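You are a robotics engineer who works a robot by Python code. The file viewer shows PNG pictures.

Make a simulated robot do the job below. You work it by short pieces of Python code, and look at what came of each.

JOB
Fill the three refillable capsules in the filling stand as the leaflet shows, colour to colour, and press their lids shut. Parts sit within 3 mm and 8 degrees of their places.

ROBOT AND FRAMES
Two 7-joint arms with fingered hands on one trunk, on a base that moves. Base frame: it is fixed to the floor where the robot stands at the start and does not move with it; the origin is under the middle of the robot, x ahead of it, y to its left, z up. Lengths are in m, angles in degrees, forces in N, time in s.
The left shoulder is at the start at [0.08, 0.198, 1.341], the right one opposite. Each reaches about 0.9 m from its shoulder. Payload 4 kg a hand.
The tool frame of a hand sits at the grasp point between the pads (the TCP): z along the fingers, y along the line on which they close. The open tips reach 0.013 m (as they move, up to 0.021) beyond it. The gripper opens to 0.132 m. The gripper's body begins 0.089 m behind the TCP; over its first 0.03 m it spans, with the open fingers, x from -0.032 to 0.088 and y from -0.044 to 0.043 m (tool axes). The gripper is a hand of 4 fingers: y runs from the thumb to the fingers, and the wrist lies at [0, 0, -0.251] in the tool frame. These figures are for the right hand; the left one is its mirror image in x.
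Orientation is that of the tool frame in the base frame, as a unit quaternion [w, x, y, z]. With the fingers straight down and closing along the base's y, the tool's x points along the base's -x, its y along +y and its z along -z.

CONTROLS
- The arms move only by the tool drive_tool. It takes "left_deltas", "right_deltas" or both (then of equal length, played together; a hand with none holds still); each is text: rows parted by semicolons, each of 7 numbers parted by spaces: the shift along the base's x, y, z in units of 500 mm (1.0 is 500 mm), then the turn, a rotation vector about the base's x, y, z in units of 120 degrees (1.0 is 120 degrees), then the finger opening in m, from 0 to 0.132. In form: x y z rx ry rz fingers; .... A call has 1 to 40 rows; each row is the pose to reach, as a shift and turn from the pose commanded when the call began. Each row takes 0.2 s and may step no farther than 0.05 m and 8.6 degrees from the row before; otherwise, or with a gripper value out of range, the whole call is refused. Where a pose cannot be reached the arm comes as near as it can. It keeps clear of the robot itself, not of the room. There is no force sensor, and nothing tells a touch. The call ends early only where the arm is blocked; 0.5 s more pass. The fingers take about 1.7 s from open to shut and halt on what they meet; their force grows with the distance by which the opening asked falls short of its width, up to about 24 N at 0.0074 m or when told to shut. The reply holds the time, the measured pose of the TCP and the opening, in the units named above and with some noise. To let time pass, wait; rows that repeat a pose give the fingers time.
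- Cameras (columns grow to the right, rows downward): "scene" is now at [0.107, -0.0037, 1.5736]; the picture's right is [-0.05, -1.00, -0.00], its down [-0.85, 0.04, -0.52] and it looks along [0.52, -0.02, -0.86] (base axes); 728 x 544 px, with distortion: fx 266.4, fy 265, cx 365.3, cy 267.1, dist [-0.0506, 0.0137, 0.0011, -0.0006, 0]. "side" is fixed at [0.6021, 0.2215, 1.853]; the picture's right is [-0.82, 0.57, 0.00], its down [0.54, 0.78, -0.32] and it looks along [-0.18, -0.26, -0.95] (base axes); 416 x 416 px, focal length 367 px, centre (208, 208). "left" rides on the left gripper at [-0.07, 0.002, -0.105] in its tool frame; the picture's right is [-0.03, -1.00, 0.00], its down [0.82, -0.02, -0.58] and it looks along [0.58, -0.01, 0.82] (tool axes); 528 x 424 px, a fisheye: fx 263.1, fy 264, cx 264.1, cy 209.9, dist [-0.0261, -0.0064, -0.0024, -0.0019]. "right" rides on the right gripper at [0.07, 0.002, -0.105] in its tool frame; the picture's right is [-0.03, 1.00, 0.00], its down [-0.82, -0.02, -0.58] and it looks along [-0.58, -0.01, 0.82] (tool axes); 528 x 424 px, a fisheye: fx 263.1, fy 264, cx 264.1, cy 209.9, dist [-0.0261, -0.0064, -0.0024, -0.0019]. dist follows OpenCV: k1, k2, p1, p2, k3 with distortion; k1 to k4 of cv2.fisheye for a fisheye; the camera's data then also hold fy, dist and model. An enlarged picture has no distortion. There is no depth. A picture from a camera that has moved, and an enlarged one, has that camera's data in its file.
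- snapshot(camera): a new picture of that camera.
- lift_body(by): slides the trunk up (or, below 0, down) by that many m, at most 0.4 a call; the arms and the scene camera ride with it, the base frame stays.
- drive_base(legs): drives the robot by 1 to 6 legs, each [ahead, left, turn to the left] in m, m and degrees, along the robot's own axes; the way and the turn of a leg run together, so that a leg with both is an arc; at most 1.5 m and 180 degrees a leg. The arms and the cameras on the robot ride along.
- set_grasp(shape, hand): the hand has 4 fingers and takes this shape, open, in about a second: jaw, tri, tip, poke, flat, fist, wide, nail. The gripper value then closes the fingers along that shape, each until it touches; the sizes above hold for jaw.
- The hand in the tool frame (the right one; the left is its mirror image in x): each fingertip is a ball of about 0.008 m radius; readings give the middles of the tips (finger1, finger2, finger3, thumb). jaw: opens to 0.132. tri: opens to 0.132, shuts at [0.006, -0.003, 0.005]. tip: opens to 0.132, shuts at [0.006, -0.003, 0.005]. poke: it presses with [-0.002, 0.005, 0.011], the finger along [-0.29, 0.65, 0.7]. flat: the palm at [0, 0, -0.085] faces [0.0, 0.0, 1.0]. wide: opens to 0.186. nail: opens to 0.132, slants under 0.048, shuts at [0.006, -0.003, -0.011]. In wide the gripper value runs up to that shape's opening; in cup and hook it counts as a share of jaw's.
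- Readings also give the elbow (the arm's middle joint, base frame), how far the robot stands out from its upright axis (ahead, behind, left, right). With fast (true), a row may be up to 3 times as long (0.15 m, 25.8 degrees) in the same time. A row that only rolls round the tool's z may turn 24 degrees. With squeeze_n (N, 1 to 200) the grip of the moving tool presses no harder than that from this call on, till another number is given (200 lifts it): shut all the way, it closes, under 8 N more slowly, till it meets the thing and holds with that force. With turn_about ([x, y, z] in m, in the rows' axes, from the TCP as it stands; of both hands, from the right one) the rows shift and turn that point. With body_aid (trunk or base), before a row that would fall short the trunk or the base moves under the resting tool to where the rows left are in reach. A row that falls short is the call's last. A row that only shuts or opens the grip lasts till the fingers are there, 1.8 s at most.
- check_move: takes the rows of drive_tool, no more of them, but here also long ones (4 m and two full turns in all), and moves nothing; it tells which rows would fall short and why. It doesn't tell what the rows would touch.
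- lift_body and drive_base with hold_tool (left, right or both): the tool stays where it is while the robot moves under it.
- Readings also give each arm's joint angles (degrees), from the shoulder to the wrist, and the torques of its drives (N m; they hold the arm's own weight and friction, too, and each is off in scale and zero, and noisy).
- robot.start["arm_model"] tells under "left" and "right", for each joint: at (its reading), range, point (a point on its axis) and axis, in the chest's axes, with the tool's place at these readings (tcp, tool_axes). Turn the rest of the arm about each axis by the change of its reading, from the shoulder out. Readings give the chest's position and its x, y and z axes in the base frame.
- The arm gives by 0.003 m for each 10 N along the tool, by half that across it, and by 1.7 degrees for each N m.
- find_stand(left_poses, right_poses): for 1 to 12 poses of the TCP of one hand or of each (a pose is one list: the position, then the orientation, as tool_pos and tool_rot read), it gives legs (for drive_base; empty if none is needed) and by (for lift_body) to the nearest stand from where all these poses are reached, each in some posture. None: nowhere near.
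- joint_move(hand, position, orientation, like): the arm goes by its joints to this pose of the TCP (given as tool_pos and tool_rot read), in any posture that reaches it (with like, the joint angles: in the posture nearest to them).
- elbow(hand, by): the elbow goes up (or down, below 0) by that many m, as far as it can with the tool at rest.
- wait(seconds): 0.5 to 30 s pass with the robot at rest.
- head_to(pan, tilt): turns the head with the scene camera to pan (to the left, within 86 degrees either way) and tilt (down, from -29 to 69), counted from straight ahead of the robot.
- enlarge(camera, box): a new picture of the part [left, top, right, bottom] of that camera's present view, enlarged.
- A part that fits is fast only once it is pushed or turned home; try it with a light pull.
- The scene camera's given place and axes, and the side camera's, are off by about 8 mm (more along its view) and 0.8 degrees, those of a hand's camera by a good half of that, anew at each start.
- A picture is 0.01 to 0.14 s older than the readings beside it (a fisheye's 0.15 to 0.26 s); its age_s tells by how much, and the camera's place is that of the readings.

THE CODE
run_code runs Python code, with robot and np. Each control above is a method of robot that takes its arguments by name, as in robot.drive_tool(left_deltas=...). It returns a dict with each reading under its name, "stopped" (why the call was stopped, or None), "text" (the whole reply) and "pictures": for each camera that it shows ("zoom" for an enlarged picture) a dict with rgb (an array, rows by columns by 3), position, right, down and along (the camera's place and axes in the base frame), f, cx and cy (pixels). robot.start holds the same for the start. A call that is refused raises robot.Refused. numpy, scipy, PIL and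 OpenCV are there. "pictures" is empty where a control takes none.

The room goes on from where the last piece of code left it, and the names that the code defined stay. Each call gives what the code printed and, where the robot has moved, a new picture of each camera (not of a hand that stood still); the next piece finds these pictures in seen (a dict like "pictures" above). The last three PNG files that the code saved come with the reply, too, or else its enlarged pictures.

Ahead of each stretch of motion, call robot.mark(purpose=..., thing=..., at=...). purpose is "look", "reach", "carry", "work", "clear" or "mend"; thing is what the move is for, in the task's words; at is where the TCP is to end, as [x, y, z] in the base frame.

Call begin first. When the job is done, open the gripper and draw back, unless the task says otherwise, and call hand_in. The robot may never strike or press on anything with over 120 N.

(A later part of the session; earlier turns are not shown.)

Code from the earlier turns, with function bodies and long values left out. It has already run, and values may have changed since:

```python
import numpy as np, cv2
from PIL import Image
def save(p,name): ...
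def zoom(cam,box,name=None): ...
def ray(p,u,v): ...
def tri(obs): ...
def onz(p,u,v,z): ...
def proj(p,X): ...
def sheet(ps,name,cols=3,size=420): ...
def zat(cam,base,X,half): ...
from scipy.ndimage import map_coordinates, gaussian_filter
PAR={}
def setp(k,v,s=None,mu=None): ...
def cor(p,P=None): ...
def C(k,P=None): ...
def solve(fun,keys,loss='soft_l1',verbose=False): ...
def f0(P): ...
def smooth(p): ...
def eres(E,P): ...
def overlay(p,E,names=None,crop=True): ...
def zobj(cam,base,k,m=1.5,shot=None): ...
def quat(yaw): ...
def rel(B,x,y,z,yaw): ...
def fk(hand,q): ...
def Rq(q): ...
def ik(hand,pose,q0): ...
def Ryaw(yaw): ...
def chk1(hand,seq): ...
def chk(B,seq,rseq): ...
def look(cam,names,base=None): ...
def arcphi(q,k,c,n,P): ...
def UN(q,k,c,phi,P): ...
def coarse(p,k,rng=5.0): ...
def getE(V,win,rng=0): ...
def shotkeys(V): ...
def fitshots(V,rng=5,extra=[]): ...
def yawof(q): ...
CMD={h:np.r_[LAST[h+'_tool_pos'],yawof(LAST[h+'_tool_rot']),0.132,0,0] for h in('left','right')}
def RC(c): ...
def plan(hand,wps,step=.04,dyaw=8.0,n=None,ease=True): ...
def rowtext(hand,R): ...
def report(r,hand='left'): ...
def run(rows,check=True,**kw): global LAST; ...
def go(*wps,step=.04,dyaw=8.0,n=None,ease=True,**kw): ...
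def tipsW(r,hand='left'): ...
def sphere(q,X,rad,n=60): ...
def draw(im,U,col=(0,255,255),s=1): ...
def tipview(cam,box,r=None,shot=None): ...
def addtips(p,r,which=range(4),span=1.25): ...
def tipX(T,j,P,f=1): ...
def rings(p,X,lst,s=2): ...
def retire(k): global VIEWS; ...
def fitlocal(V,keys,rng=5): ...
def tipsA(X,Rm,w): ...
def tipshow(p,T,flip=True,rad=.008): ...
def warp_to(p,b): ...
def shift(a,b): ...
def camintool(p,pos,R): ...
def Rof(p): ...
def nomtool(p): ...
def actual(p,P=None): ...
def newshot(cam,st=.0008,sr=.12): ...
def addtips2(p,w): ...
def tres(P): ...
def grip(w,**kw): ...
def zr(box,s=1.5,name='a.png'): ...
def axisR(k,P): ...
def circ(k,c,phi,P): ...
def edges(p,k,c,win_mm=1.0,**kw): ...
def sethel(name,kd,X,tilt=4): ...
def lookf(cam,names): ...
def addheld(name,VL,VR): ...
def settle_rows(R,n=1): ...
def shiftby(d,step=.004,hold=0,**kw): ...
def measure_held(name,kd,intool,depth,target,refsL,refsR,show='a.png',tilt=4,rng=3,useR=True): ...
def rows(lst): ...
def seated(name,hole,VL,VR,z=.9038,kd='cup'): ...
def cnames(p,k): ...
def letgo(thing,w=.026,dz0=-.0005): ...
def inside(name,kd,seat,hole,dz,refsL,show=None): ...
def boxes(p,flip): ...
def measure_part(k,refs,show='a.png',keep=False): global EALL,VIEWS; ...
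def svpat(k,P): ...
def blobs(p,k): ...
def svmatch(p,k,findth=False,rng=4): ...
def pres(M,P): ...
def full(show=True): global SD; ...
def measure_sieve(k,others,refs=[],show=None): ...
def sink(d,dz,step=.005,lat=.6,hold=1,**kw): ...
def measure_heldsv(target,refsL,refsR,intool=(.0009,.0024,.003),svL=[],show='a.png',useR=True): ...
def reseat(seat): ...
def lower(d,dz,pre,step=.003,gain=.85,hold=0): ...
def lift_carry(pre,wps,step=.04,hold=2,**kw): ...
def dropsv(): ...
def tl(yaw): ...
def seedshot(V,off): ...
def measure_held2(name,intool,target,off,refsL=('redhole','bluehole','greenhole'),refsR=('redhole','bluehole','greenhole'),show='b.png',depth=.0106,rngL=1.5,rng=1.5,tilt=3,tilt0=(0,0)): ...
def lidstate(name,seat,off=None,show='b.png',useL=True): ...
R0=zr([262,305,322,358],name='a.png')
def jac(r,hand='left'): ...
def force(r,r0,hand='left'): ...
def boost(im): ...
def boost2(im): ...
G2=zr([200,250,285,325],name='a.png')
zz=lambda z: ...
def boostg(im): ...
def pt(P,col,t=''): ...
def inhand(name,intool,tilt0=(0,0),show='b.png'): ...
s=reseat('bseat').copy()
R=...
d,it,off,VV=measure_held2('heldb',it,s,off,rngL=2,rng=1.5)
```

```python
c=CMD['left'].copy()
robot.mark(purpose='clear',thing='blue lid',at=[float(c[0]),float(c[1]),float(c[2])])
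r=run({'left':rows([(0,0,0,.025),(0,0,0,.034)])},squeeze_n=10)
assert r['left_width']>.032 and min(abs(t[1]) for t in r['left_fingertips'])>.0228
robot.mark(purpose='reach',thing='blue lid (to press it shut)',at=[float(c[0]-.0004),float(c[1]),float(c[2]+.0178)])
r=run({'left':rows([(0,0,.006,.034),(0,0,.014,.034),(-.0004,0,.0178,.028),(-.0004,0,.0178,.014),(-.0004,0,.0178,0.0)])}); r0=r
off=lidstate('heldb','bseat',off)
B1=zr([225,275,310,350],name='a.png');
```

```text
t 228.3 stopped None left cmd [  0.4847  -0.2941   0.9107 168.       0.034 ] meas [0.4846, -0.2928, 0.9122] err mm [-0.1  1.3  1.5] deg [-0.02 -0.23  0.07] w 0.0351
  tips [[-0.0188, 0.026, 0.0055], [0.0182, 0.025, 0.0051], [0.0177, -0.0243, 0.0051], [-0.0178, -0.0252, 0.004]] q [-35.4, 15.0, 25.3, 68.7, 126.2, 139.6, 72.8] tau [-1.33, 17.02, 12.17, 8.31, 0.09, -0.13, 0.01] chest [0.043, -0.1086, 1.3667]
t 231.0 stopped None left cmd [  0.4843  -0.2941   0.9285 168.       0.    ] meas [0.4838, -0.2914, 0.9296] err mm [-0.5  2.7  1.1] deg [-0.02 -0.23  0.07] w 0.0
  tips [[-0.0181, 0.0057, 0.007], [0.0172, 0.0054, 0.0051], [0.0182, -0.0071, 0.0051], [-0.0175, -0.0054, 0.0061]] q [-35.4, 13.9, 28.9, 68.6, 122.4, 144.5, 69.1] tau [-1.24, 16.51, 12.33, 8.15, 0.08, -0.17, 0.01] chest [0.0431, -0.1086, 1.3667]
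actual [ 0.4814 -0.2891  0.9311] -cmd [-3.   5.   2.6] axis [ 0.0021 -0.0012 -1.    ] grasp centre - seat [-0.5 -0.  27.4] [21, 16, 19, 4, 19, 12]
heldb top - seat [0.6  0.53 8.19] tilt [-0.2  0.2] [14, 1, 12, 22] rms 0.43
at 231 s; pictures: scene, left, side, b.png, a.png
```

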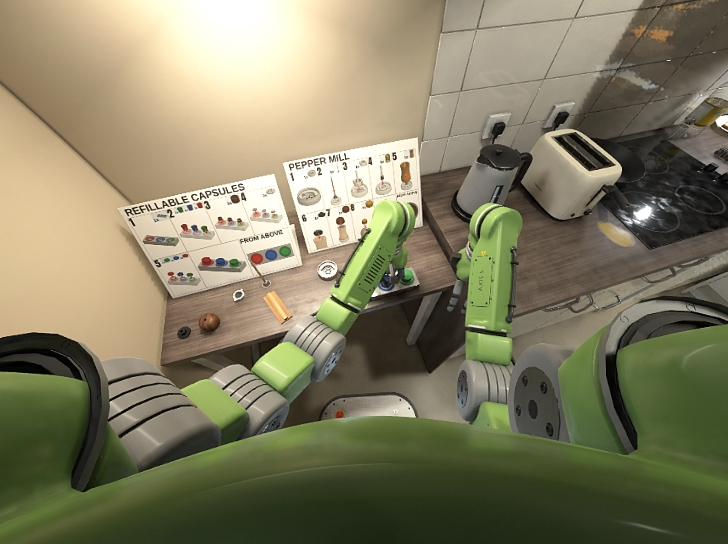

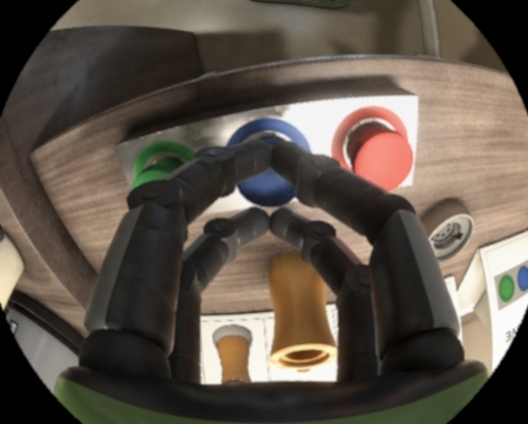

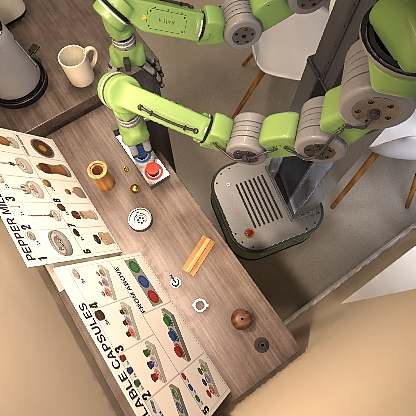

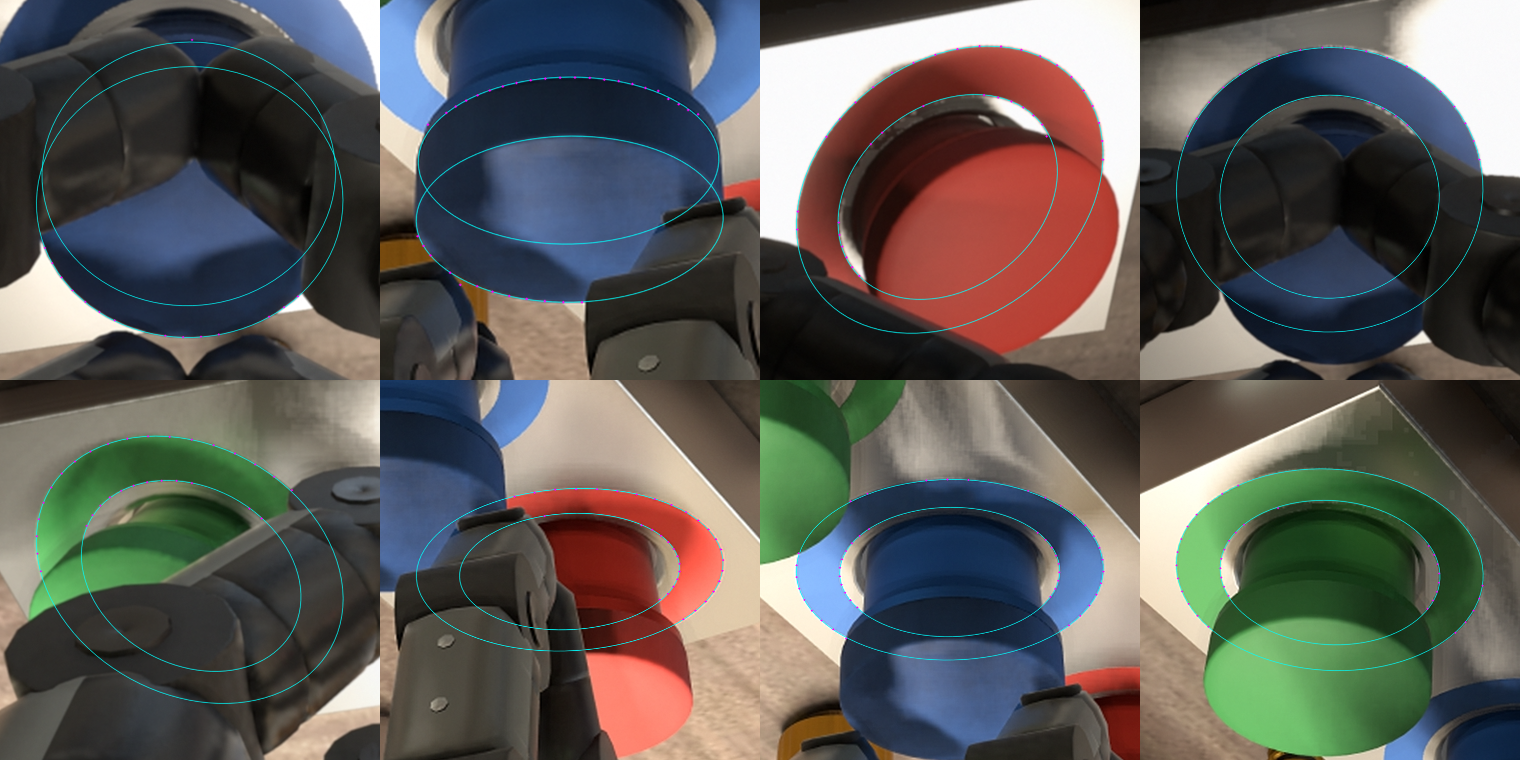

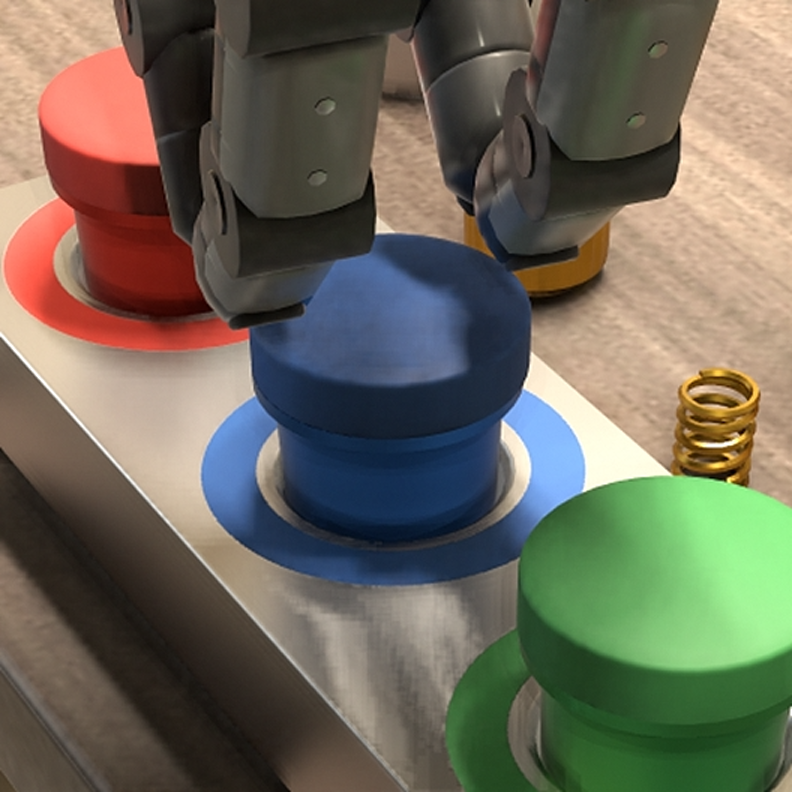

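```python
c=CMD['left'].copy()
robot.mark(purpose='work',thing='press blue lid shut',at=[float(c[0]+.0003),float(c[1]+.0003),float(c[2]-.0215)])
r=run({'left':rows([(.0003,.0003,-z,0) for z in (.003,.006,.0095,.013,.016,.019,.0215)])}); force(r,r0)
B2=zr([225,275,310,350],name='a.png');
```

```text
t 232.6 stopped None left cmd [  0.4846  -0.2938   0.907  168.       0.    ] meas [0.4841, -0.2933, 0.9246] err mm [-0.5  0.5 17.6] deg [-0.5  -0.41  0.07] w 0.0
  tips [[-0.0182, 0.0053, 0.0055], [0.0189, 0.0052, 0.0048], [0.0177, -0.0066, 0.0047], [-0.0176, -0.005, 0.0049]] q [-35.3, 15.4, 26.3, 68.4, 125.1, 141.4, 71.4] tau [-1.25, 4.86, 0.11, -0.24, 0.27, -0.97, 0.06] chest [0.0389, -0.1058, 1.3676]
Jz [ 0.0001  0.4846  0.4398  0.3011  0.0003 -0.0009 -0.    ] F (chest axes) [  7.6  -5.8 -33.3] Fz only -26.1
at 233 s; pictures: scene, left, side, a.png
```

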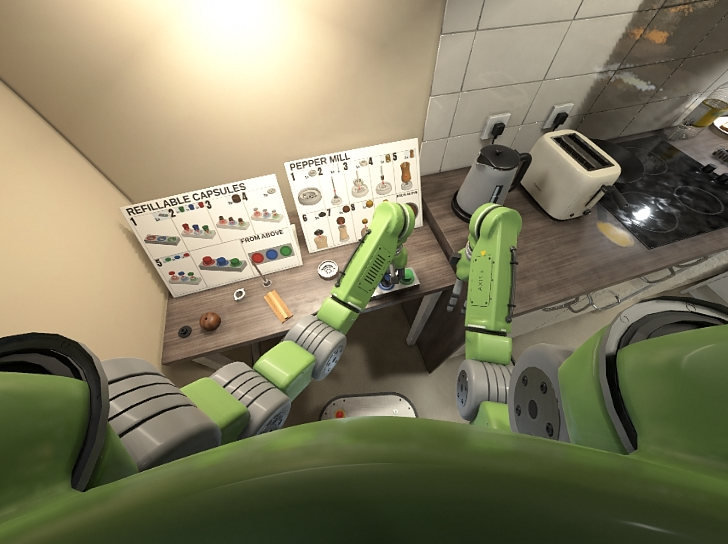

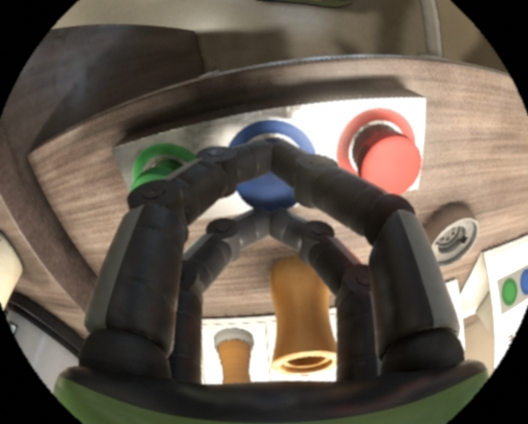

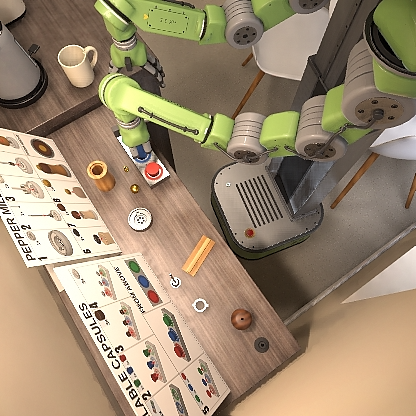

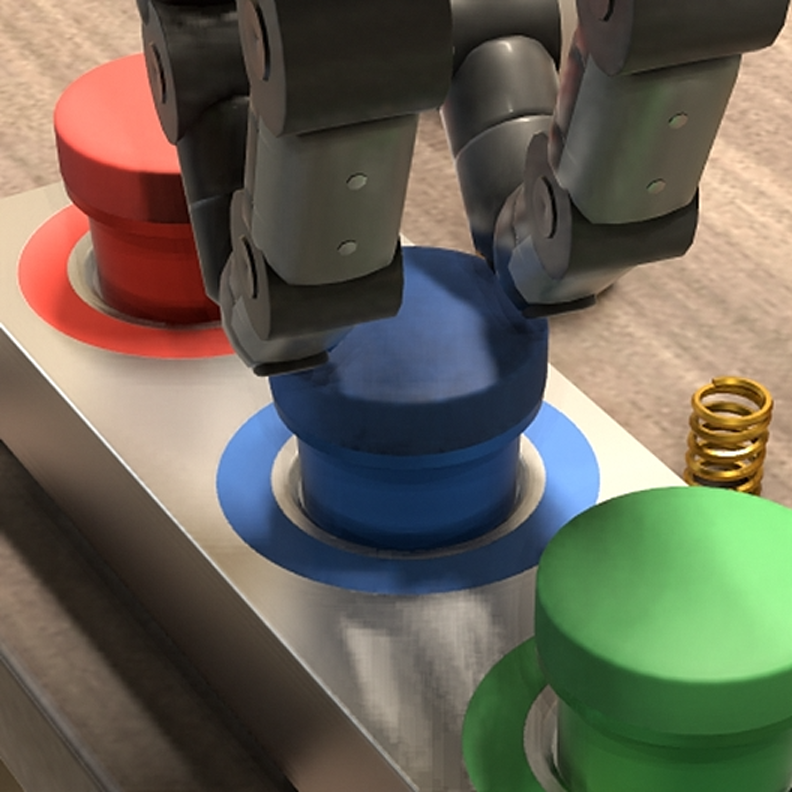

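```python
c=CMD['left'].copy()
robot.mark(purpose='reach',thing='blue lid (light pull to try it)',at=[float(c[0]),float(c[1]-.0004),.9142])
zz=lambda z: z-c[2]
r=run({'left':rows([(0,0,zz(.915),0),(0,0,zz(.923),0),(0,0,zz(.927),.005),(0,0,zz(.927),.02),(0,-.0004,zz(.926),.033),(0,-.0004,zz(.9205),.033),(0,-.0004,zz(.9142),.033),(0,-.0004,zz(.9142),.033)])})
off=lidstate('heldb','bseat',off,show=None)
B3=zr([225,275,310,350],name='a.png');
```

```text
t 234.8 stopped None left cmd [  0.4846  -0.2942   0.9142 168.       0.033 ] meas [0.4837, -0.2935, 0.9157] err mm [-0.9  0.7  1.5] deg [-0.   -0.   -0.06] w 0.0328
  tips [[-0.0184, 0.025, 0.0046], [0.0188, 0.0242, 0.0049], [0.0183, -0.0255, 0.0045], [-0.0178, -0.0244, 0.0052]] q [-35.4, 15.0, 25.8, 68.7, 125.3, 141.0, 71.7] tau [-0.87, 16.09, 11.66, 8.35, 0.17, -0.19, 0.02] chest [0.0432, -0.1086, 1.3661]
actual [ 0.4815 -0.2899  0.9189] -cmd [-3.1  4.3  4.7] axis [-0.0025 -0.0005 -1.    ] grasp centre - seat [-0.3 -0.8 15.2] [17, 15, 17, 9, 20, 9]
heldb top - seat [ 0.33 -0.44  8.49] tilt [-0.2 -0.8] [24, 15, 8, 13] rms 0.49
at 235 s; pictures: scene, left, side, a.png
```

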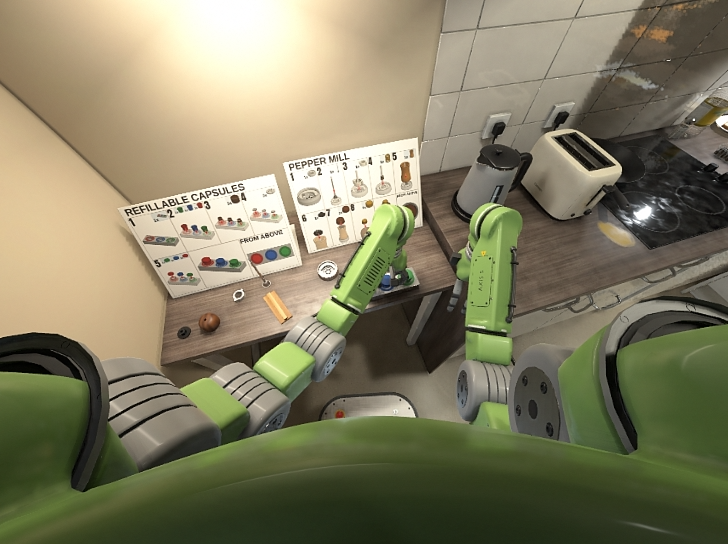

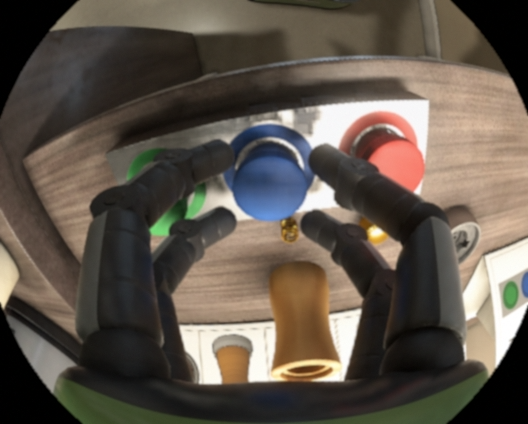

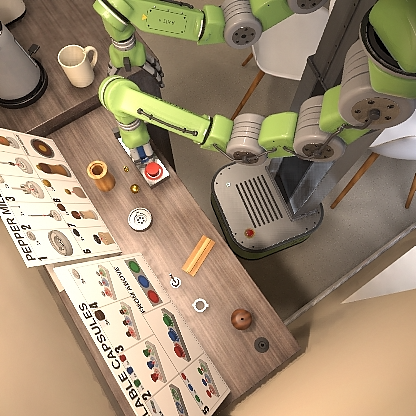

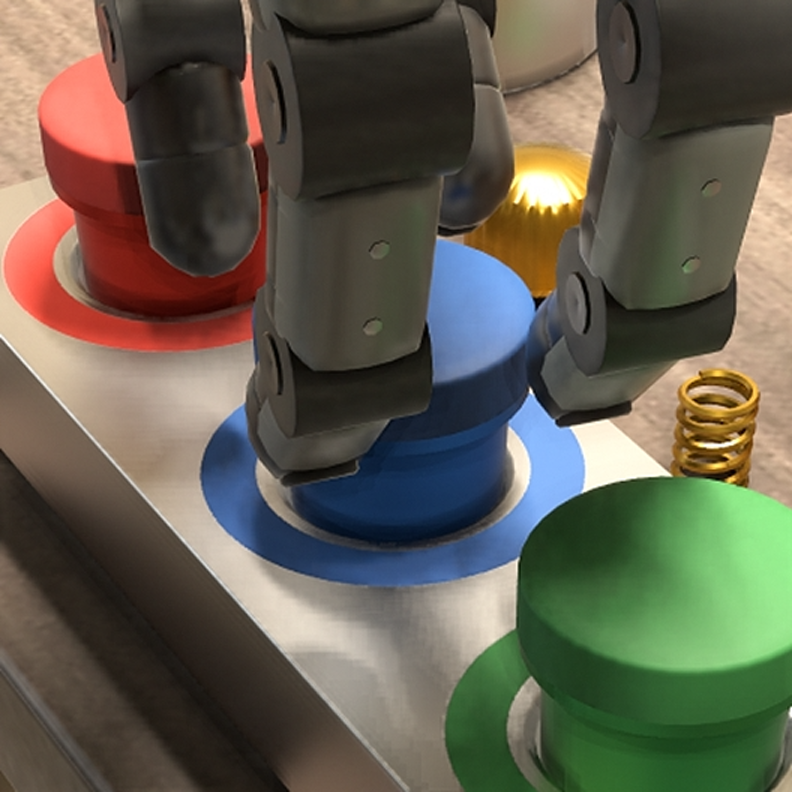

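```python
c=CMD['left'].copy()
robot.mark(purpose='work',thing='light pull on the blue lid',at=[float(c[0]),float(c[1]),float(c[2]+.001)])
r=run({'left':rows([(0,0,-.0008,.028),(0,0,-.0008,.024),(0,0,-.0008,.019)])},squeeze_n=6)
B4=zr([225,275,310,350],name=None)
r=run({'left':rows([(0,0,.002,.019),(0,0,.002,.019)])})
B5=zr([225,275,310,350],name=None)
def boostb(im): 
    a=im[320:580,240:560].astype(float); return cv2.resize(np.uint8(np.clip(255*(a/200)**.6,0,255)),None,fx=1.6,fy=1.6,interpolation=cv2.INTER_CUBIC)
Image.fromarray(np.hstack([boostb(B3),boostb(B4),boostb(B5)])).save('a.png')
```

```text
t 236.3 stopped None left cmd [  0.4846  -0.2942   0.9134 168.       0.019 ] meas [0.4835, -0.2926, 0.9151] err mm [-1.1  1.6  1.7] deg [-0.   -0.    0.07] w 0.0228
  tips [[-0.0181, 0.0153, 0.0039], [0.0177, 0.0158, 0.0043], [0.0182, -0.0163, 0.0039], [-0.0176, -0.017, 0.0031]] q [-35.3, 15.0, 25.7, 68.8, 125.4, 140.8, 71.9] tau [-1.13, 17.08, 12.36, 8.44, 0.08, -0.2, 0.02] chest [0.0432, -0.1086, 1.3661]
t 236.9 stopped None left cmd [  0.4846  -0.2942   0.9154 168.       0.019 ] meas [0.4844, -0.2922, 0.9178] err mm [-0.2  2.   2.4] deg [-0.   -0.    0.07] w 0.0228
  tips [[-0.0181, 0.0153, 0.0039], [0.0177, 0.0158, 0.0043], [0.0182, -0.0163, 0.0039], [-0.0176, -0.017, 0.0031]] q [-35.3, 14.9, 26.0, 68.8, 125.1, 141.3, 71.5] tau [-1.2, 16.98, 12.24, 7.94, 0.03, -0.11, -0.03] chest [0.0432, -0.1086, 1.3661]
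at 237 s; pictures: scene, left, side, a.png
```

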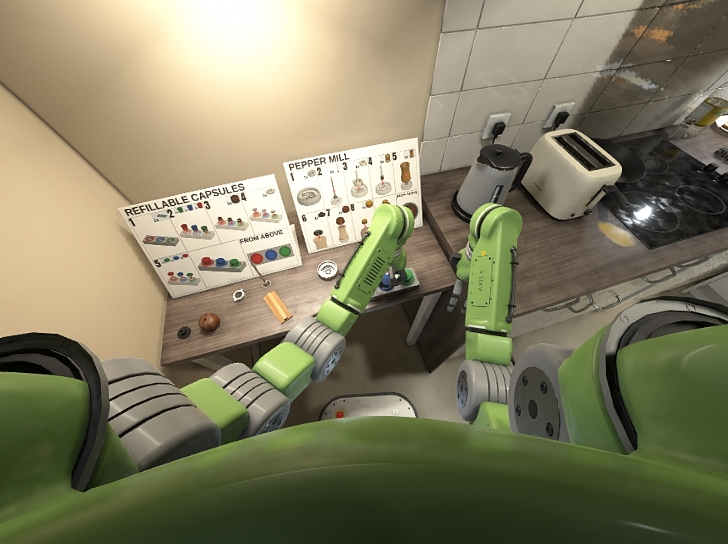

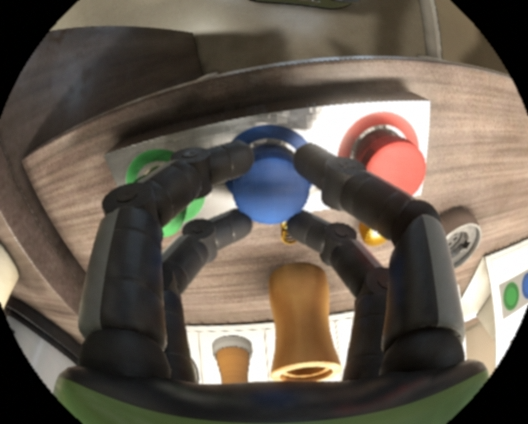

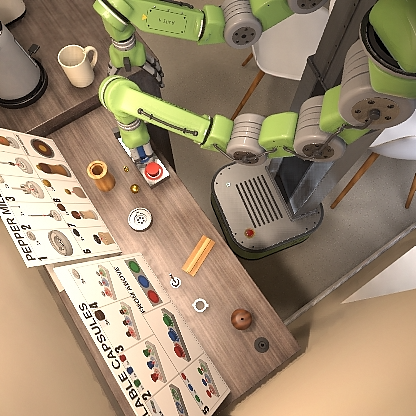

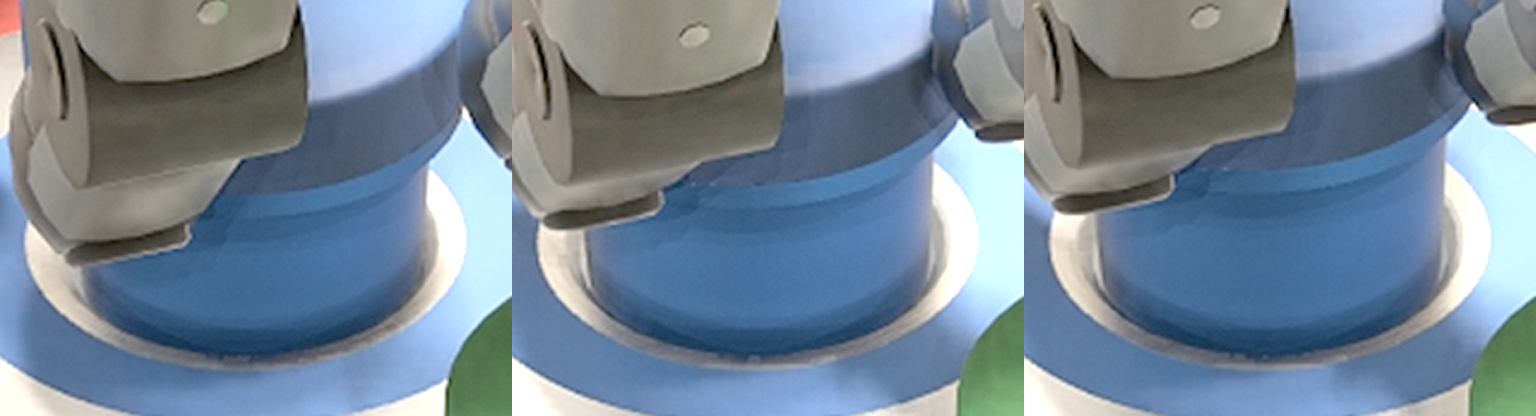

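```python
c=CMD['left'].copy()
robot.mark(purpose='clear',thing='blue capsule',at=[.41,-.24,1.0])
r=run({'left':rows([(0,0,-.002,.019),(0,0,-.004,.019),(0,0,-.004,.026),(0,0,-.004,.034)])},squeeze_n=8)
assert r['left_width']>.032
r=lift_carry([(0,0,.007,.034),(0,0,.02,.034)],[(.475,-.288,.96,170,.06),(.41,-.24,1.0,175,.132)],step=.035,hold=1)
VR=lookf('right',['redhole','bluehole','greenhole']); ER=fitlocal(VR,shotkeys(VR),3)
VL=lookf('left',['redhole','bluehole','greenhole']); seedshot(VL,(-.002,.0035,.002)); EL=fitlocal(VL,shotkeys(VL),3)
allV=[];allE=[]
for name,seat,hole in (('heldr','rseat','redhole'),('heldb','bseat','bluehole'),('heldg','gseat','greenhole')):
    hk=sethel(name,'lid',C(seat)+[0,0,.0084],3); VH=addheld(name,VL,VR); EH=fitlocal(VH,hk,1.5); allV+=VH; allE+=EH
    print(name,'lid top - hole centre mm',np.round((C(name)-C(hole))*1000,1),'over first rim height',round((C(name)-C(seat))[2]*1000,1),'tilt',np.round(np.degrees([PAR[name+'.tx'],PAR[name+'.ty']]),1),[len(e['phi']) for e in EH],'rms',round(float(np.sqrt(np.mean(eres(EH,PAR)**2))),2))
sheet([overlay(p,allE) for p,k in allV],'b.png',3,420)
zr([190,235,340,365],name='a.png');
```

```text
t 238.8 stopped None left cmd [  0.4846  -0.2942   0.9114 168.       0.034 ] meas [0.4831, -0.2912, 0.9131] err mm [-1.5  3.   1.7] deg [-0.   -0.    0.07] w 0.0334
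  tips [[-0.0176, 0.0248, 0.0047], [0.0177, 0.0241, 0.0055], [0.0182, -0.0243, 0.0051], [-0.0184, -0.0242, 0.0056]] q [-35.3, 15.0, 25.3, 68.8, 125.8, 140.3, 72.2] tau [-1.38, 16.93, 12.19, 8.18, 0.06, -0.15, 0.01] chest [0.0432, -0.1086, 1.3661]
t 240.9 stopped None left cmd [  0.41   -0.24    1.    175.      0.132] meas [0.4111, -0.2382, 1.0007] err mm [1.1 1.8 0.7] deg [ 0.22 -0.12 -0.16] w 0.1095
  tips [[-0.0185, 0.0684, 0.006], [0.0179, 0.0686, 0.0048], [0.0183, -0.0674, 0.0059], [-0.0189, -0.0679, 0.005]] q [-38.2, -18.2, 73.6, 62.8, 104.5, 165.0, 60.8] tau [-0.92, 11.48, 13.02, 7.83, 0.04, -0.06, -0.06] chest [0.0432, -0.1086, 1.3661]
heldr lid top - hole centre mm [-1.  -0.3 25.3] over first rim height 9.7 tilt [-0.5 -0.8] [21, 21, 24, 21] rms 0.6
heldb lid top - hole centre mm [-1.  1. 25.] over first rim height 9.3 tilt [-0.7 -1.2] [22, 19, 24, 22] rms 0.7
heldg lid top - hole centre mm [-0.4  1.4 24.5] over first rim height 8.8 tilt [-0.9 -1.2] [8, 19, 23, 20] rms 0.78
at 241 s; pictures: scene, left, side, b.png, a.png
```

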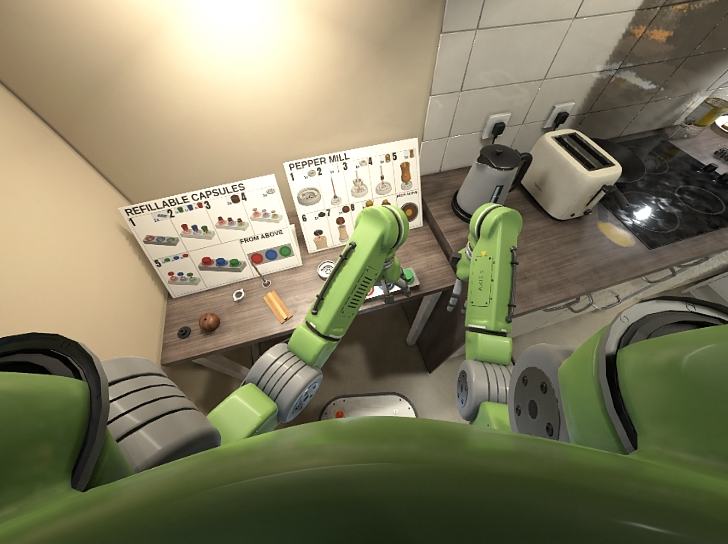

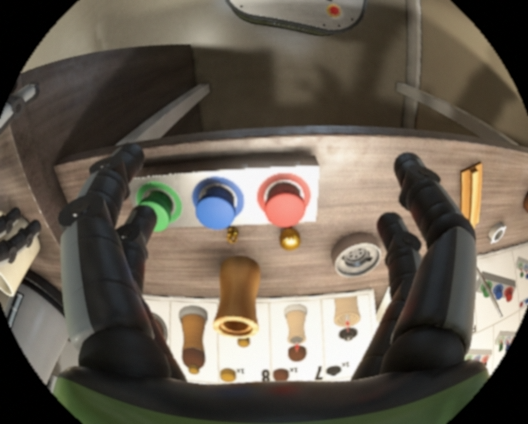

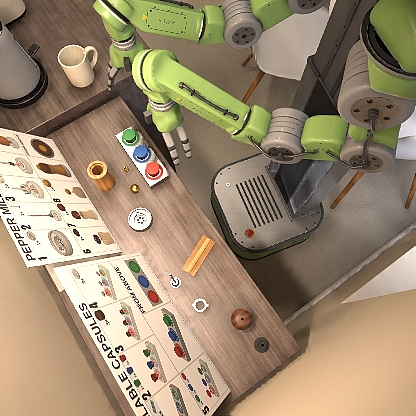

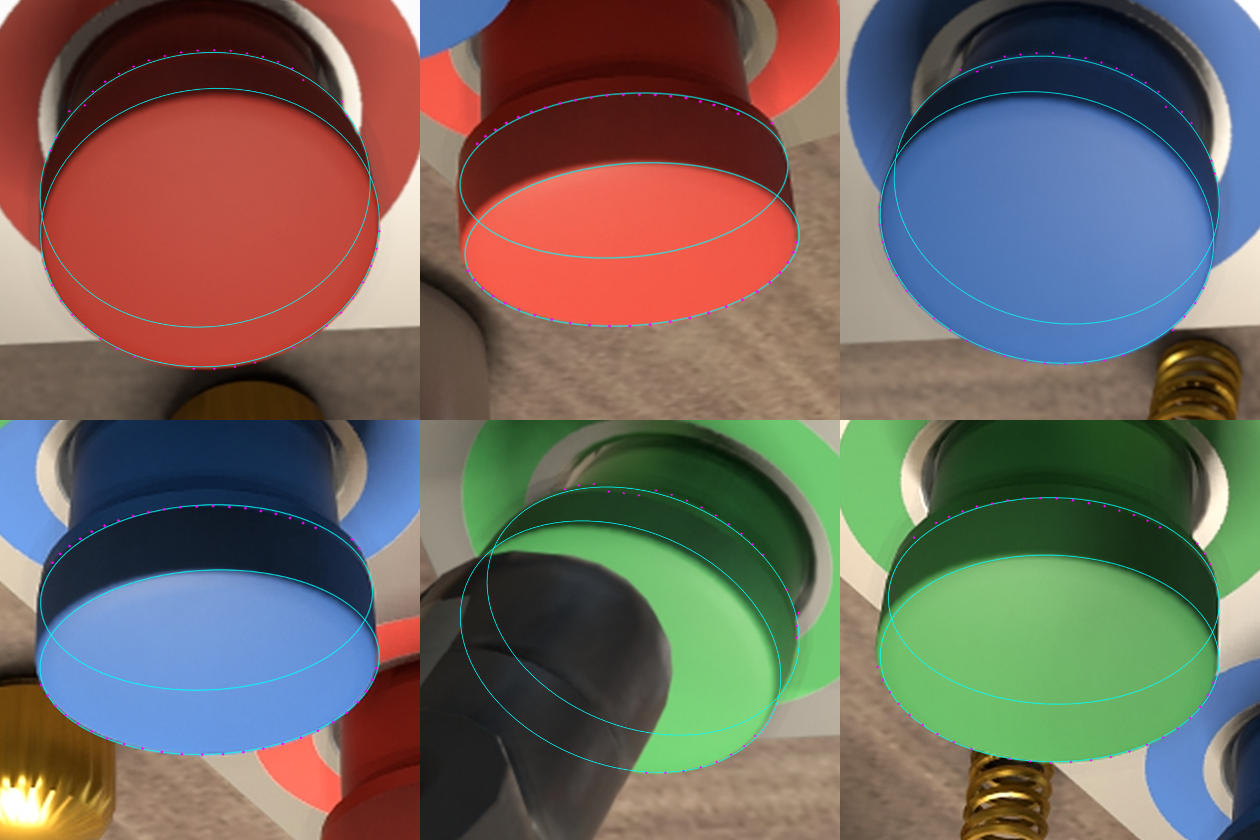

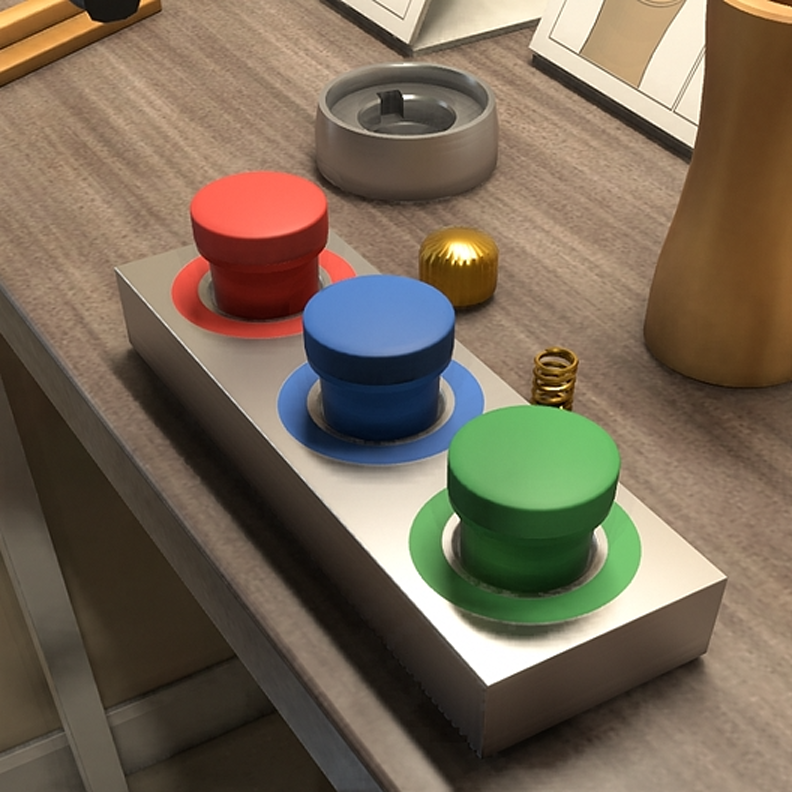

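```python
Rn=zr([262,305,322,358],name=None); Gn=zr([200,250,285,325],name=None); Bn=zr([225,275,310,350],name=None)
def prof(im,x0,x1,y0,y1):
    a=im[y0:y1,x0:x1].astype(float).mean(1); g=np.linalg.norm(np.diff(gaussian_filter(a,(1.5,0)),axis=0),axis=1)
    from scipy.signal import find_peaks
    k,_=find_peaks(g,height=1.2); return list(k+y0)
print('red  before',prof(R0,400,420,150,620),'\n     now   ',prof(Rn,400,420,150,620))
print('green before',prof(G2,430,450,220,670),'\n     now   ',prof(Gn,430,450,220,670))
print('blue before',prof(B1,385,400,220,600),'\n     now   ',prof(Bn,385,400,220,600))
Image.fromarray(np.vstack([np.hstack([cv2.resize(i,(500,500)) for i in (R0,B1,G2)]),np.hstack([cv2.resize(i,(500,500)) for i in (Rn,Bn,Gn)])])).save('a.png')
a=robot.start['pictures']['side']['rgb']; b_=robot.snapshot(camera='side')['pictures']['side']['rgb']
Image.fromarray(np.hstack([cv2.resize(i[30:416,0:320],None,fx=2.4,fy=2.4,interpolation=cv2.INTER_CUBIC) for i in (a,b_)])).save('b.png')
```

```text
red  before [np.int64(151), np.int64(159), np.int64(167), np.int64(175), np.int64(183), np.int64(190), np.int64(202), np.int64(251), np.int64(294), np.int64(313), np.int64(328), np.int64(333), np.int64(341), np.int64(409), np.int64(427), np.int64(443), np.int64(450), np.int64(522), np.int64(528), np.int64(552), np.int64(571), np.int64(578), np.int64(591)] 
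     now    [np.int64(158), np.int64(171), np.int64(338), np.int64(407), np.int64(425), np.int64(441), np.int64(449), np.int64(520), np.int64(526), np.int64(543), np.int64(550), np.int64(561), np.int64(571), np.int64(581), np.int64(589), np.int64(595), np.int64(606), np.int64(609), np.int64(616)]
green before [np.int64(226), np.int64(231), np.int64(236), np.int64(365), np.int64(436), np.int64(491), np.int64(505), np.int64(521), np.int64(528), np.int64(567), np.int64(574), np.int64(587), np.int64(592), np.int64(601), np.int64(637), np.int64(649)] 
     now    [np.int64(225), np.int64(231), np.int64(431), np.int64(487), np.int64(501), np.int64(517), np.int64(567), np.int64(573), np.int64(591), np.int64(595), np.int64(600), np.int64(625), np.int64(636), np.int64(650)]
blue before [np.int64(228), np.int64(233), np.int64(240), np.int64(266), np.int64(316), np.int64(350), np.int64(362), np.int64(367), np.int64(374), np.int64(385), np.int64(439), np.int64(452), np.int64(468), np.int64(475), np.int64(518), np.int64(524), np.int64(546), np.int64(551), np.int64(572), np.int64(578), np.int64(585), np.int64(592), np.int64(597)] 
     now    [np.int64(231), np.int64(367), np.int64(384), np.int64(437), np.int64(452), np.int64(467), np.int64(517), np.int64(523), np.int64(541), np.int64(546), np.int64(550), np.int64(555), np.int64(571), np.int64(577), np.int64(584), np.int64(592)]
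at 241 s; pictures: a.png, b.png
```

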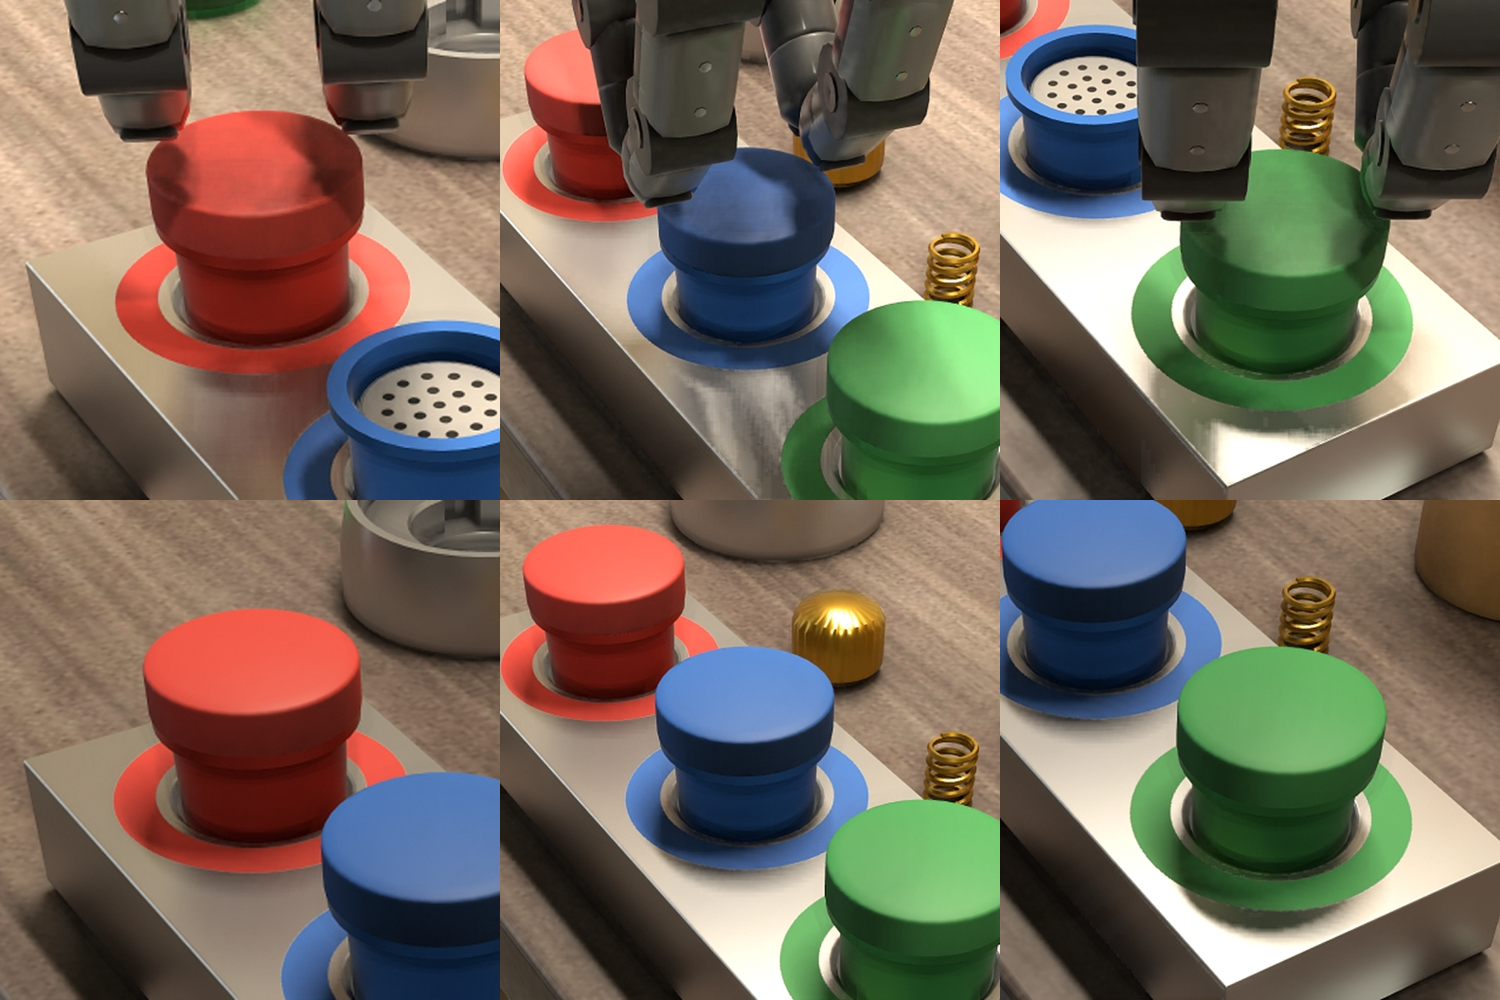

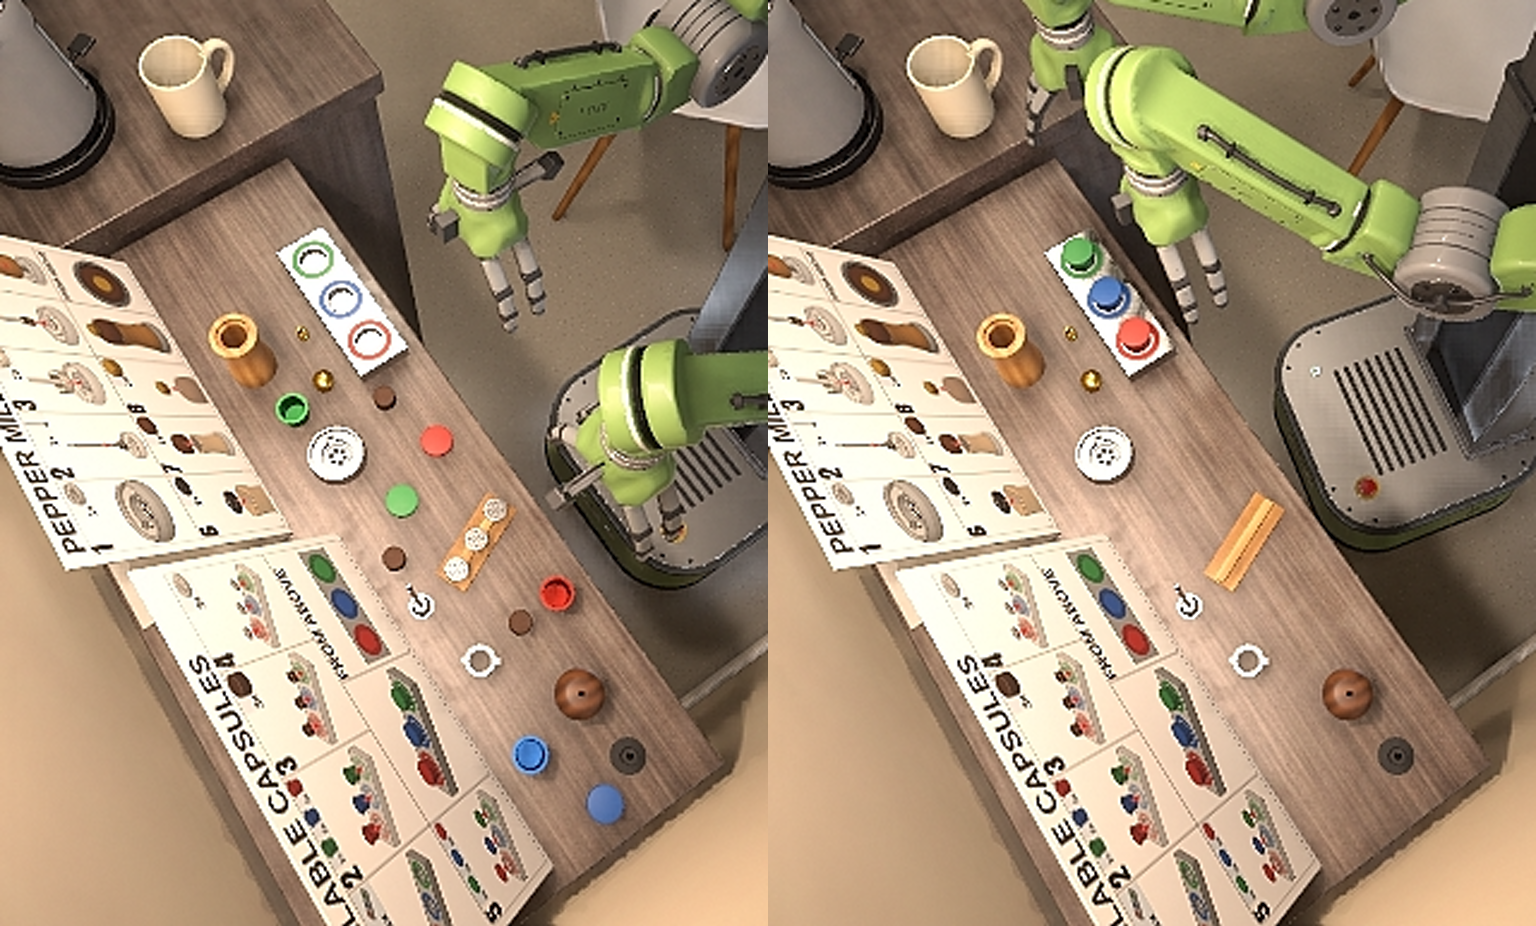

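Request:
hand_in()

```text
Handed in.
```

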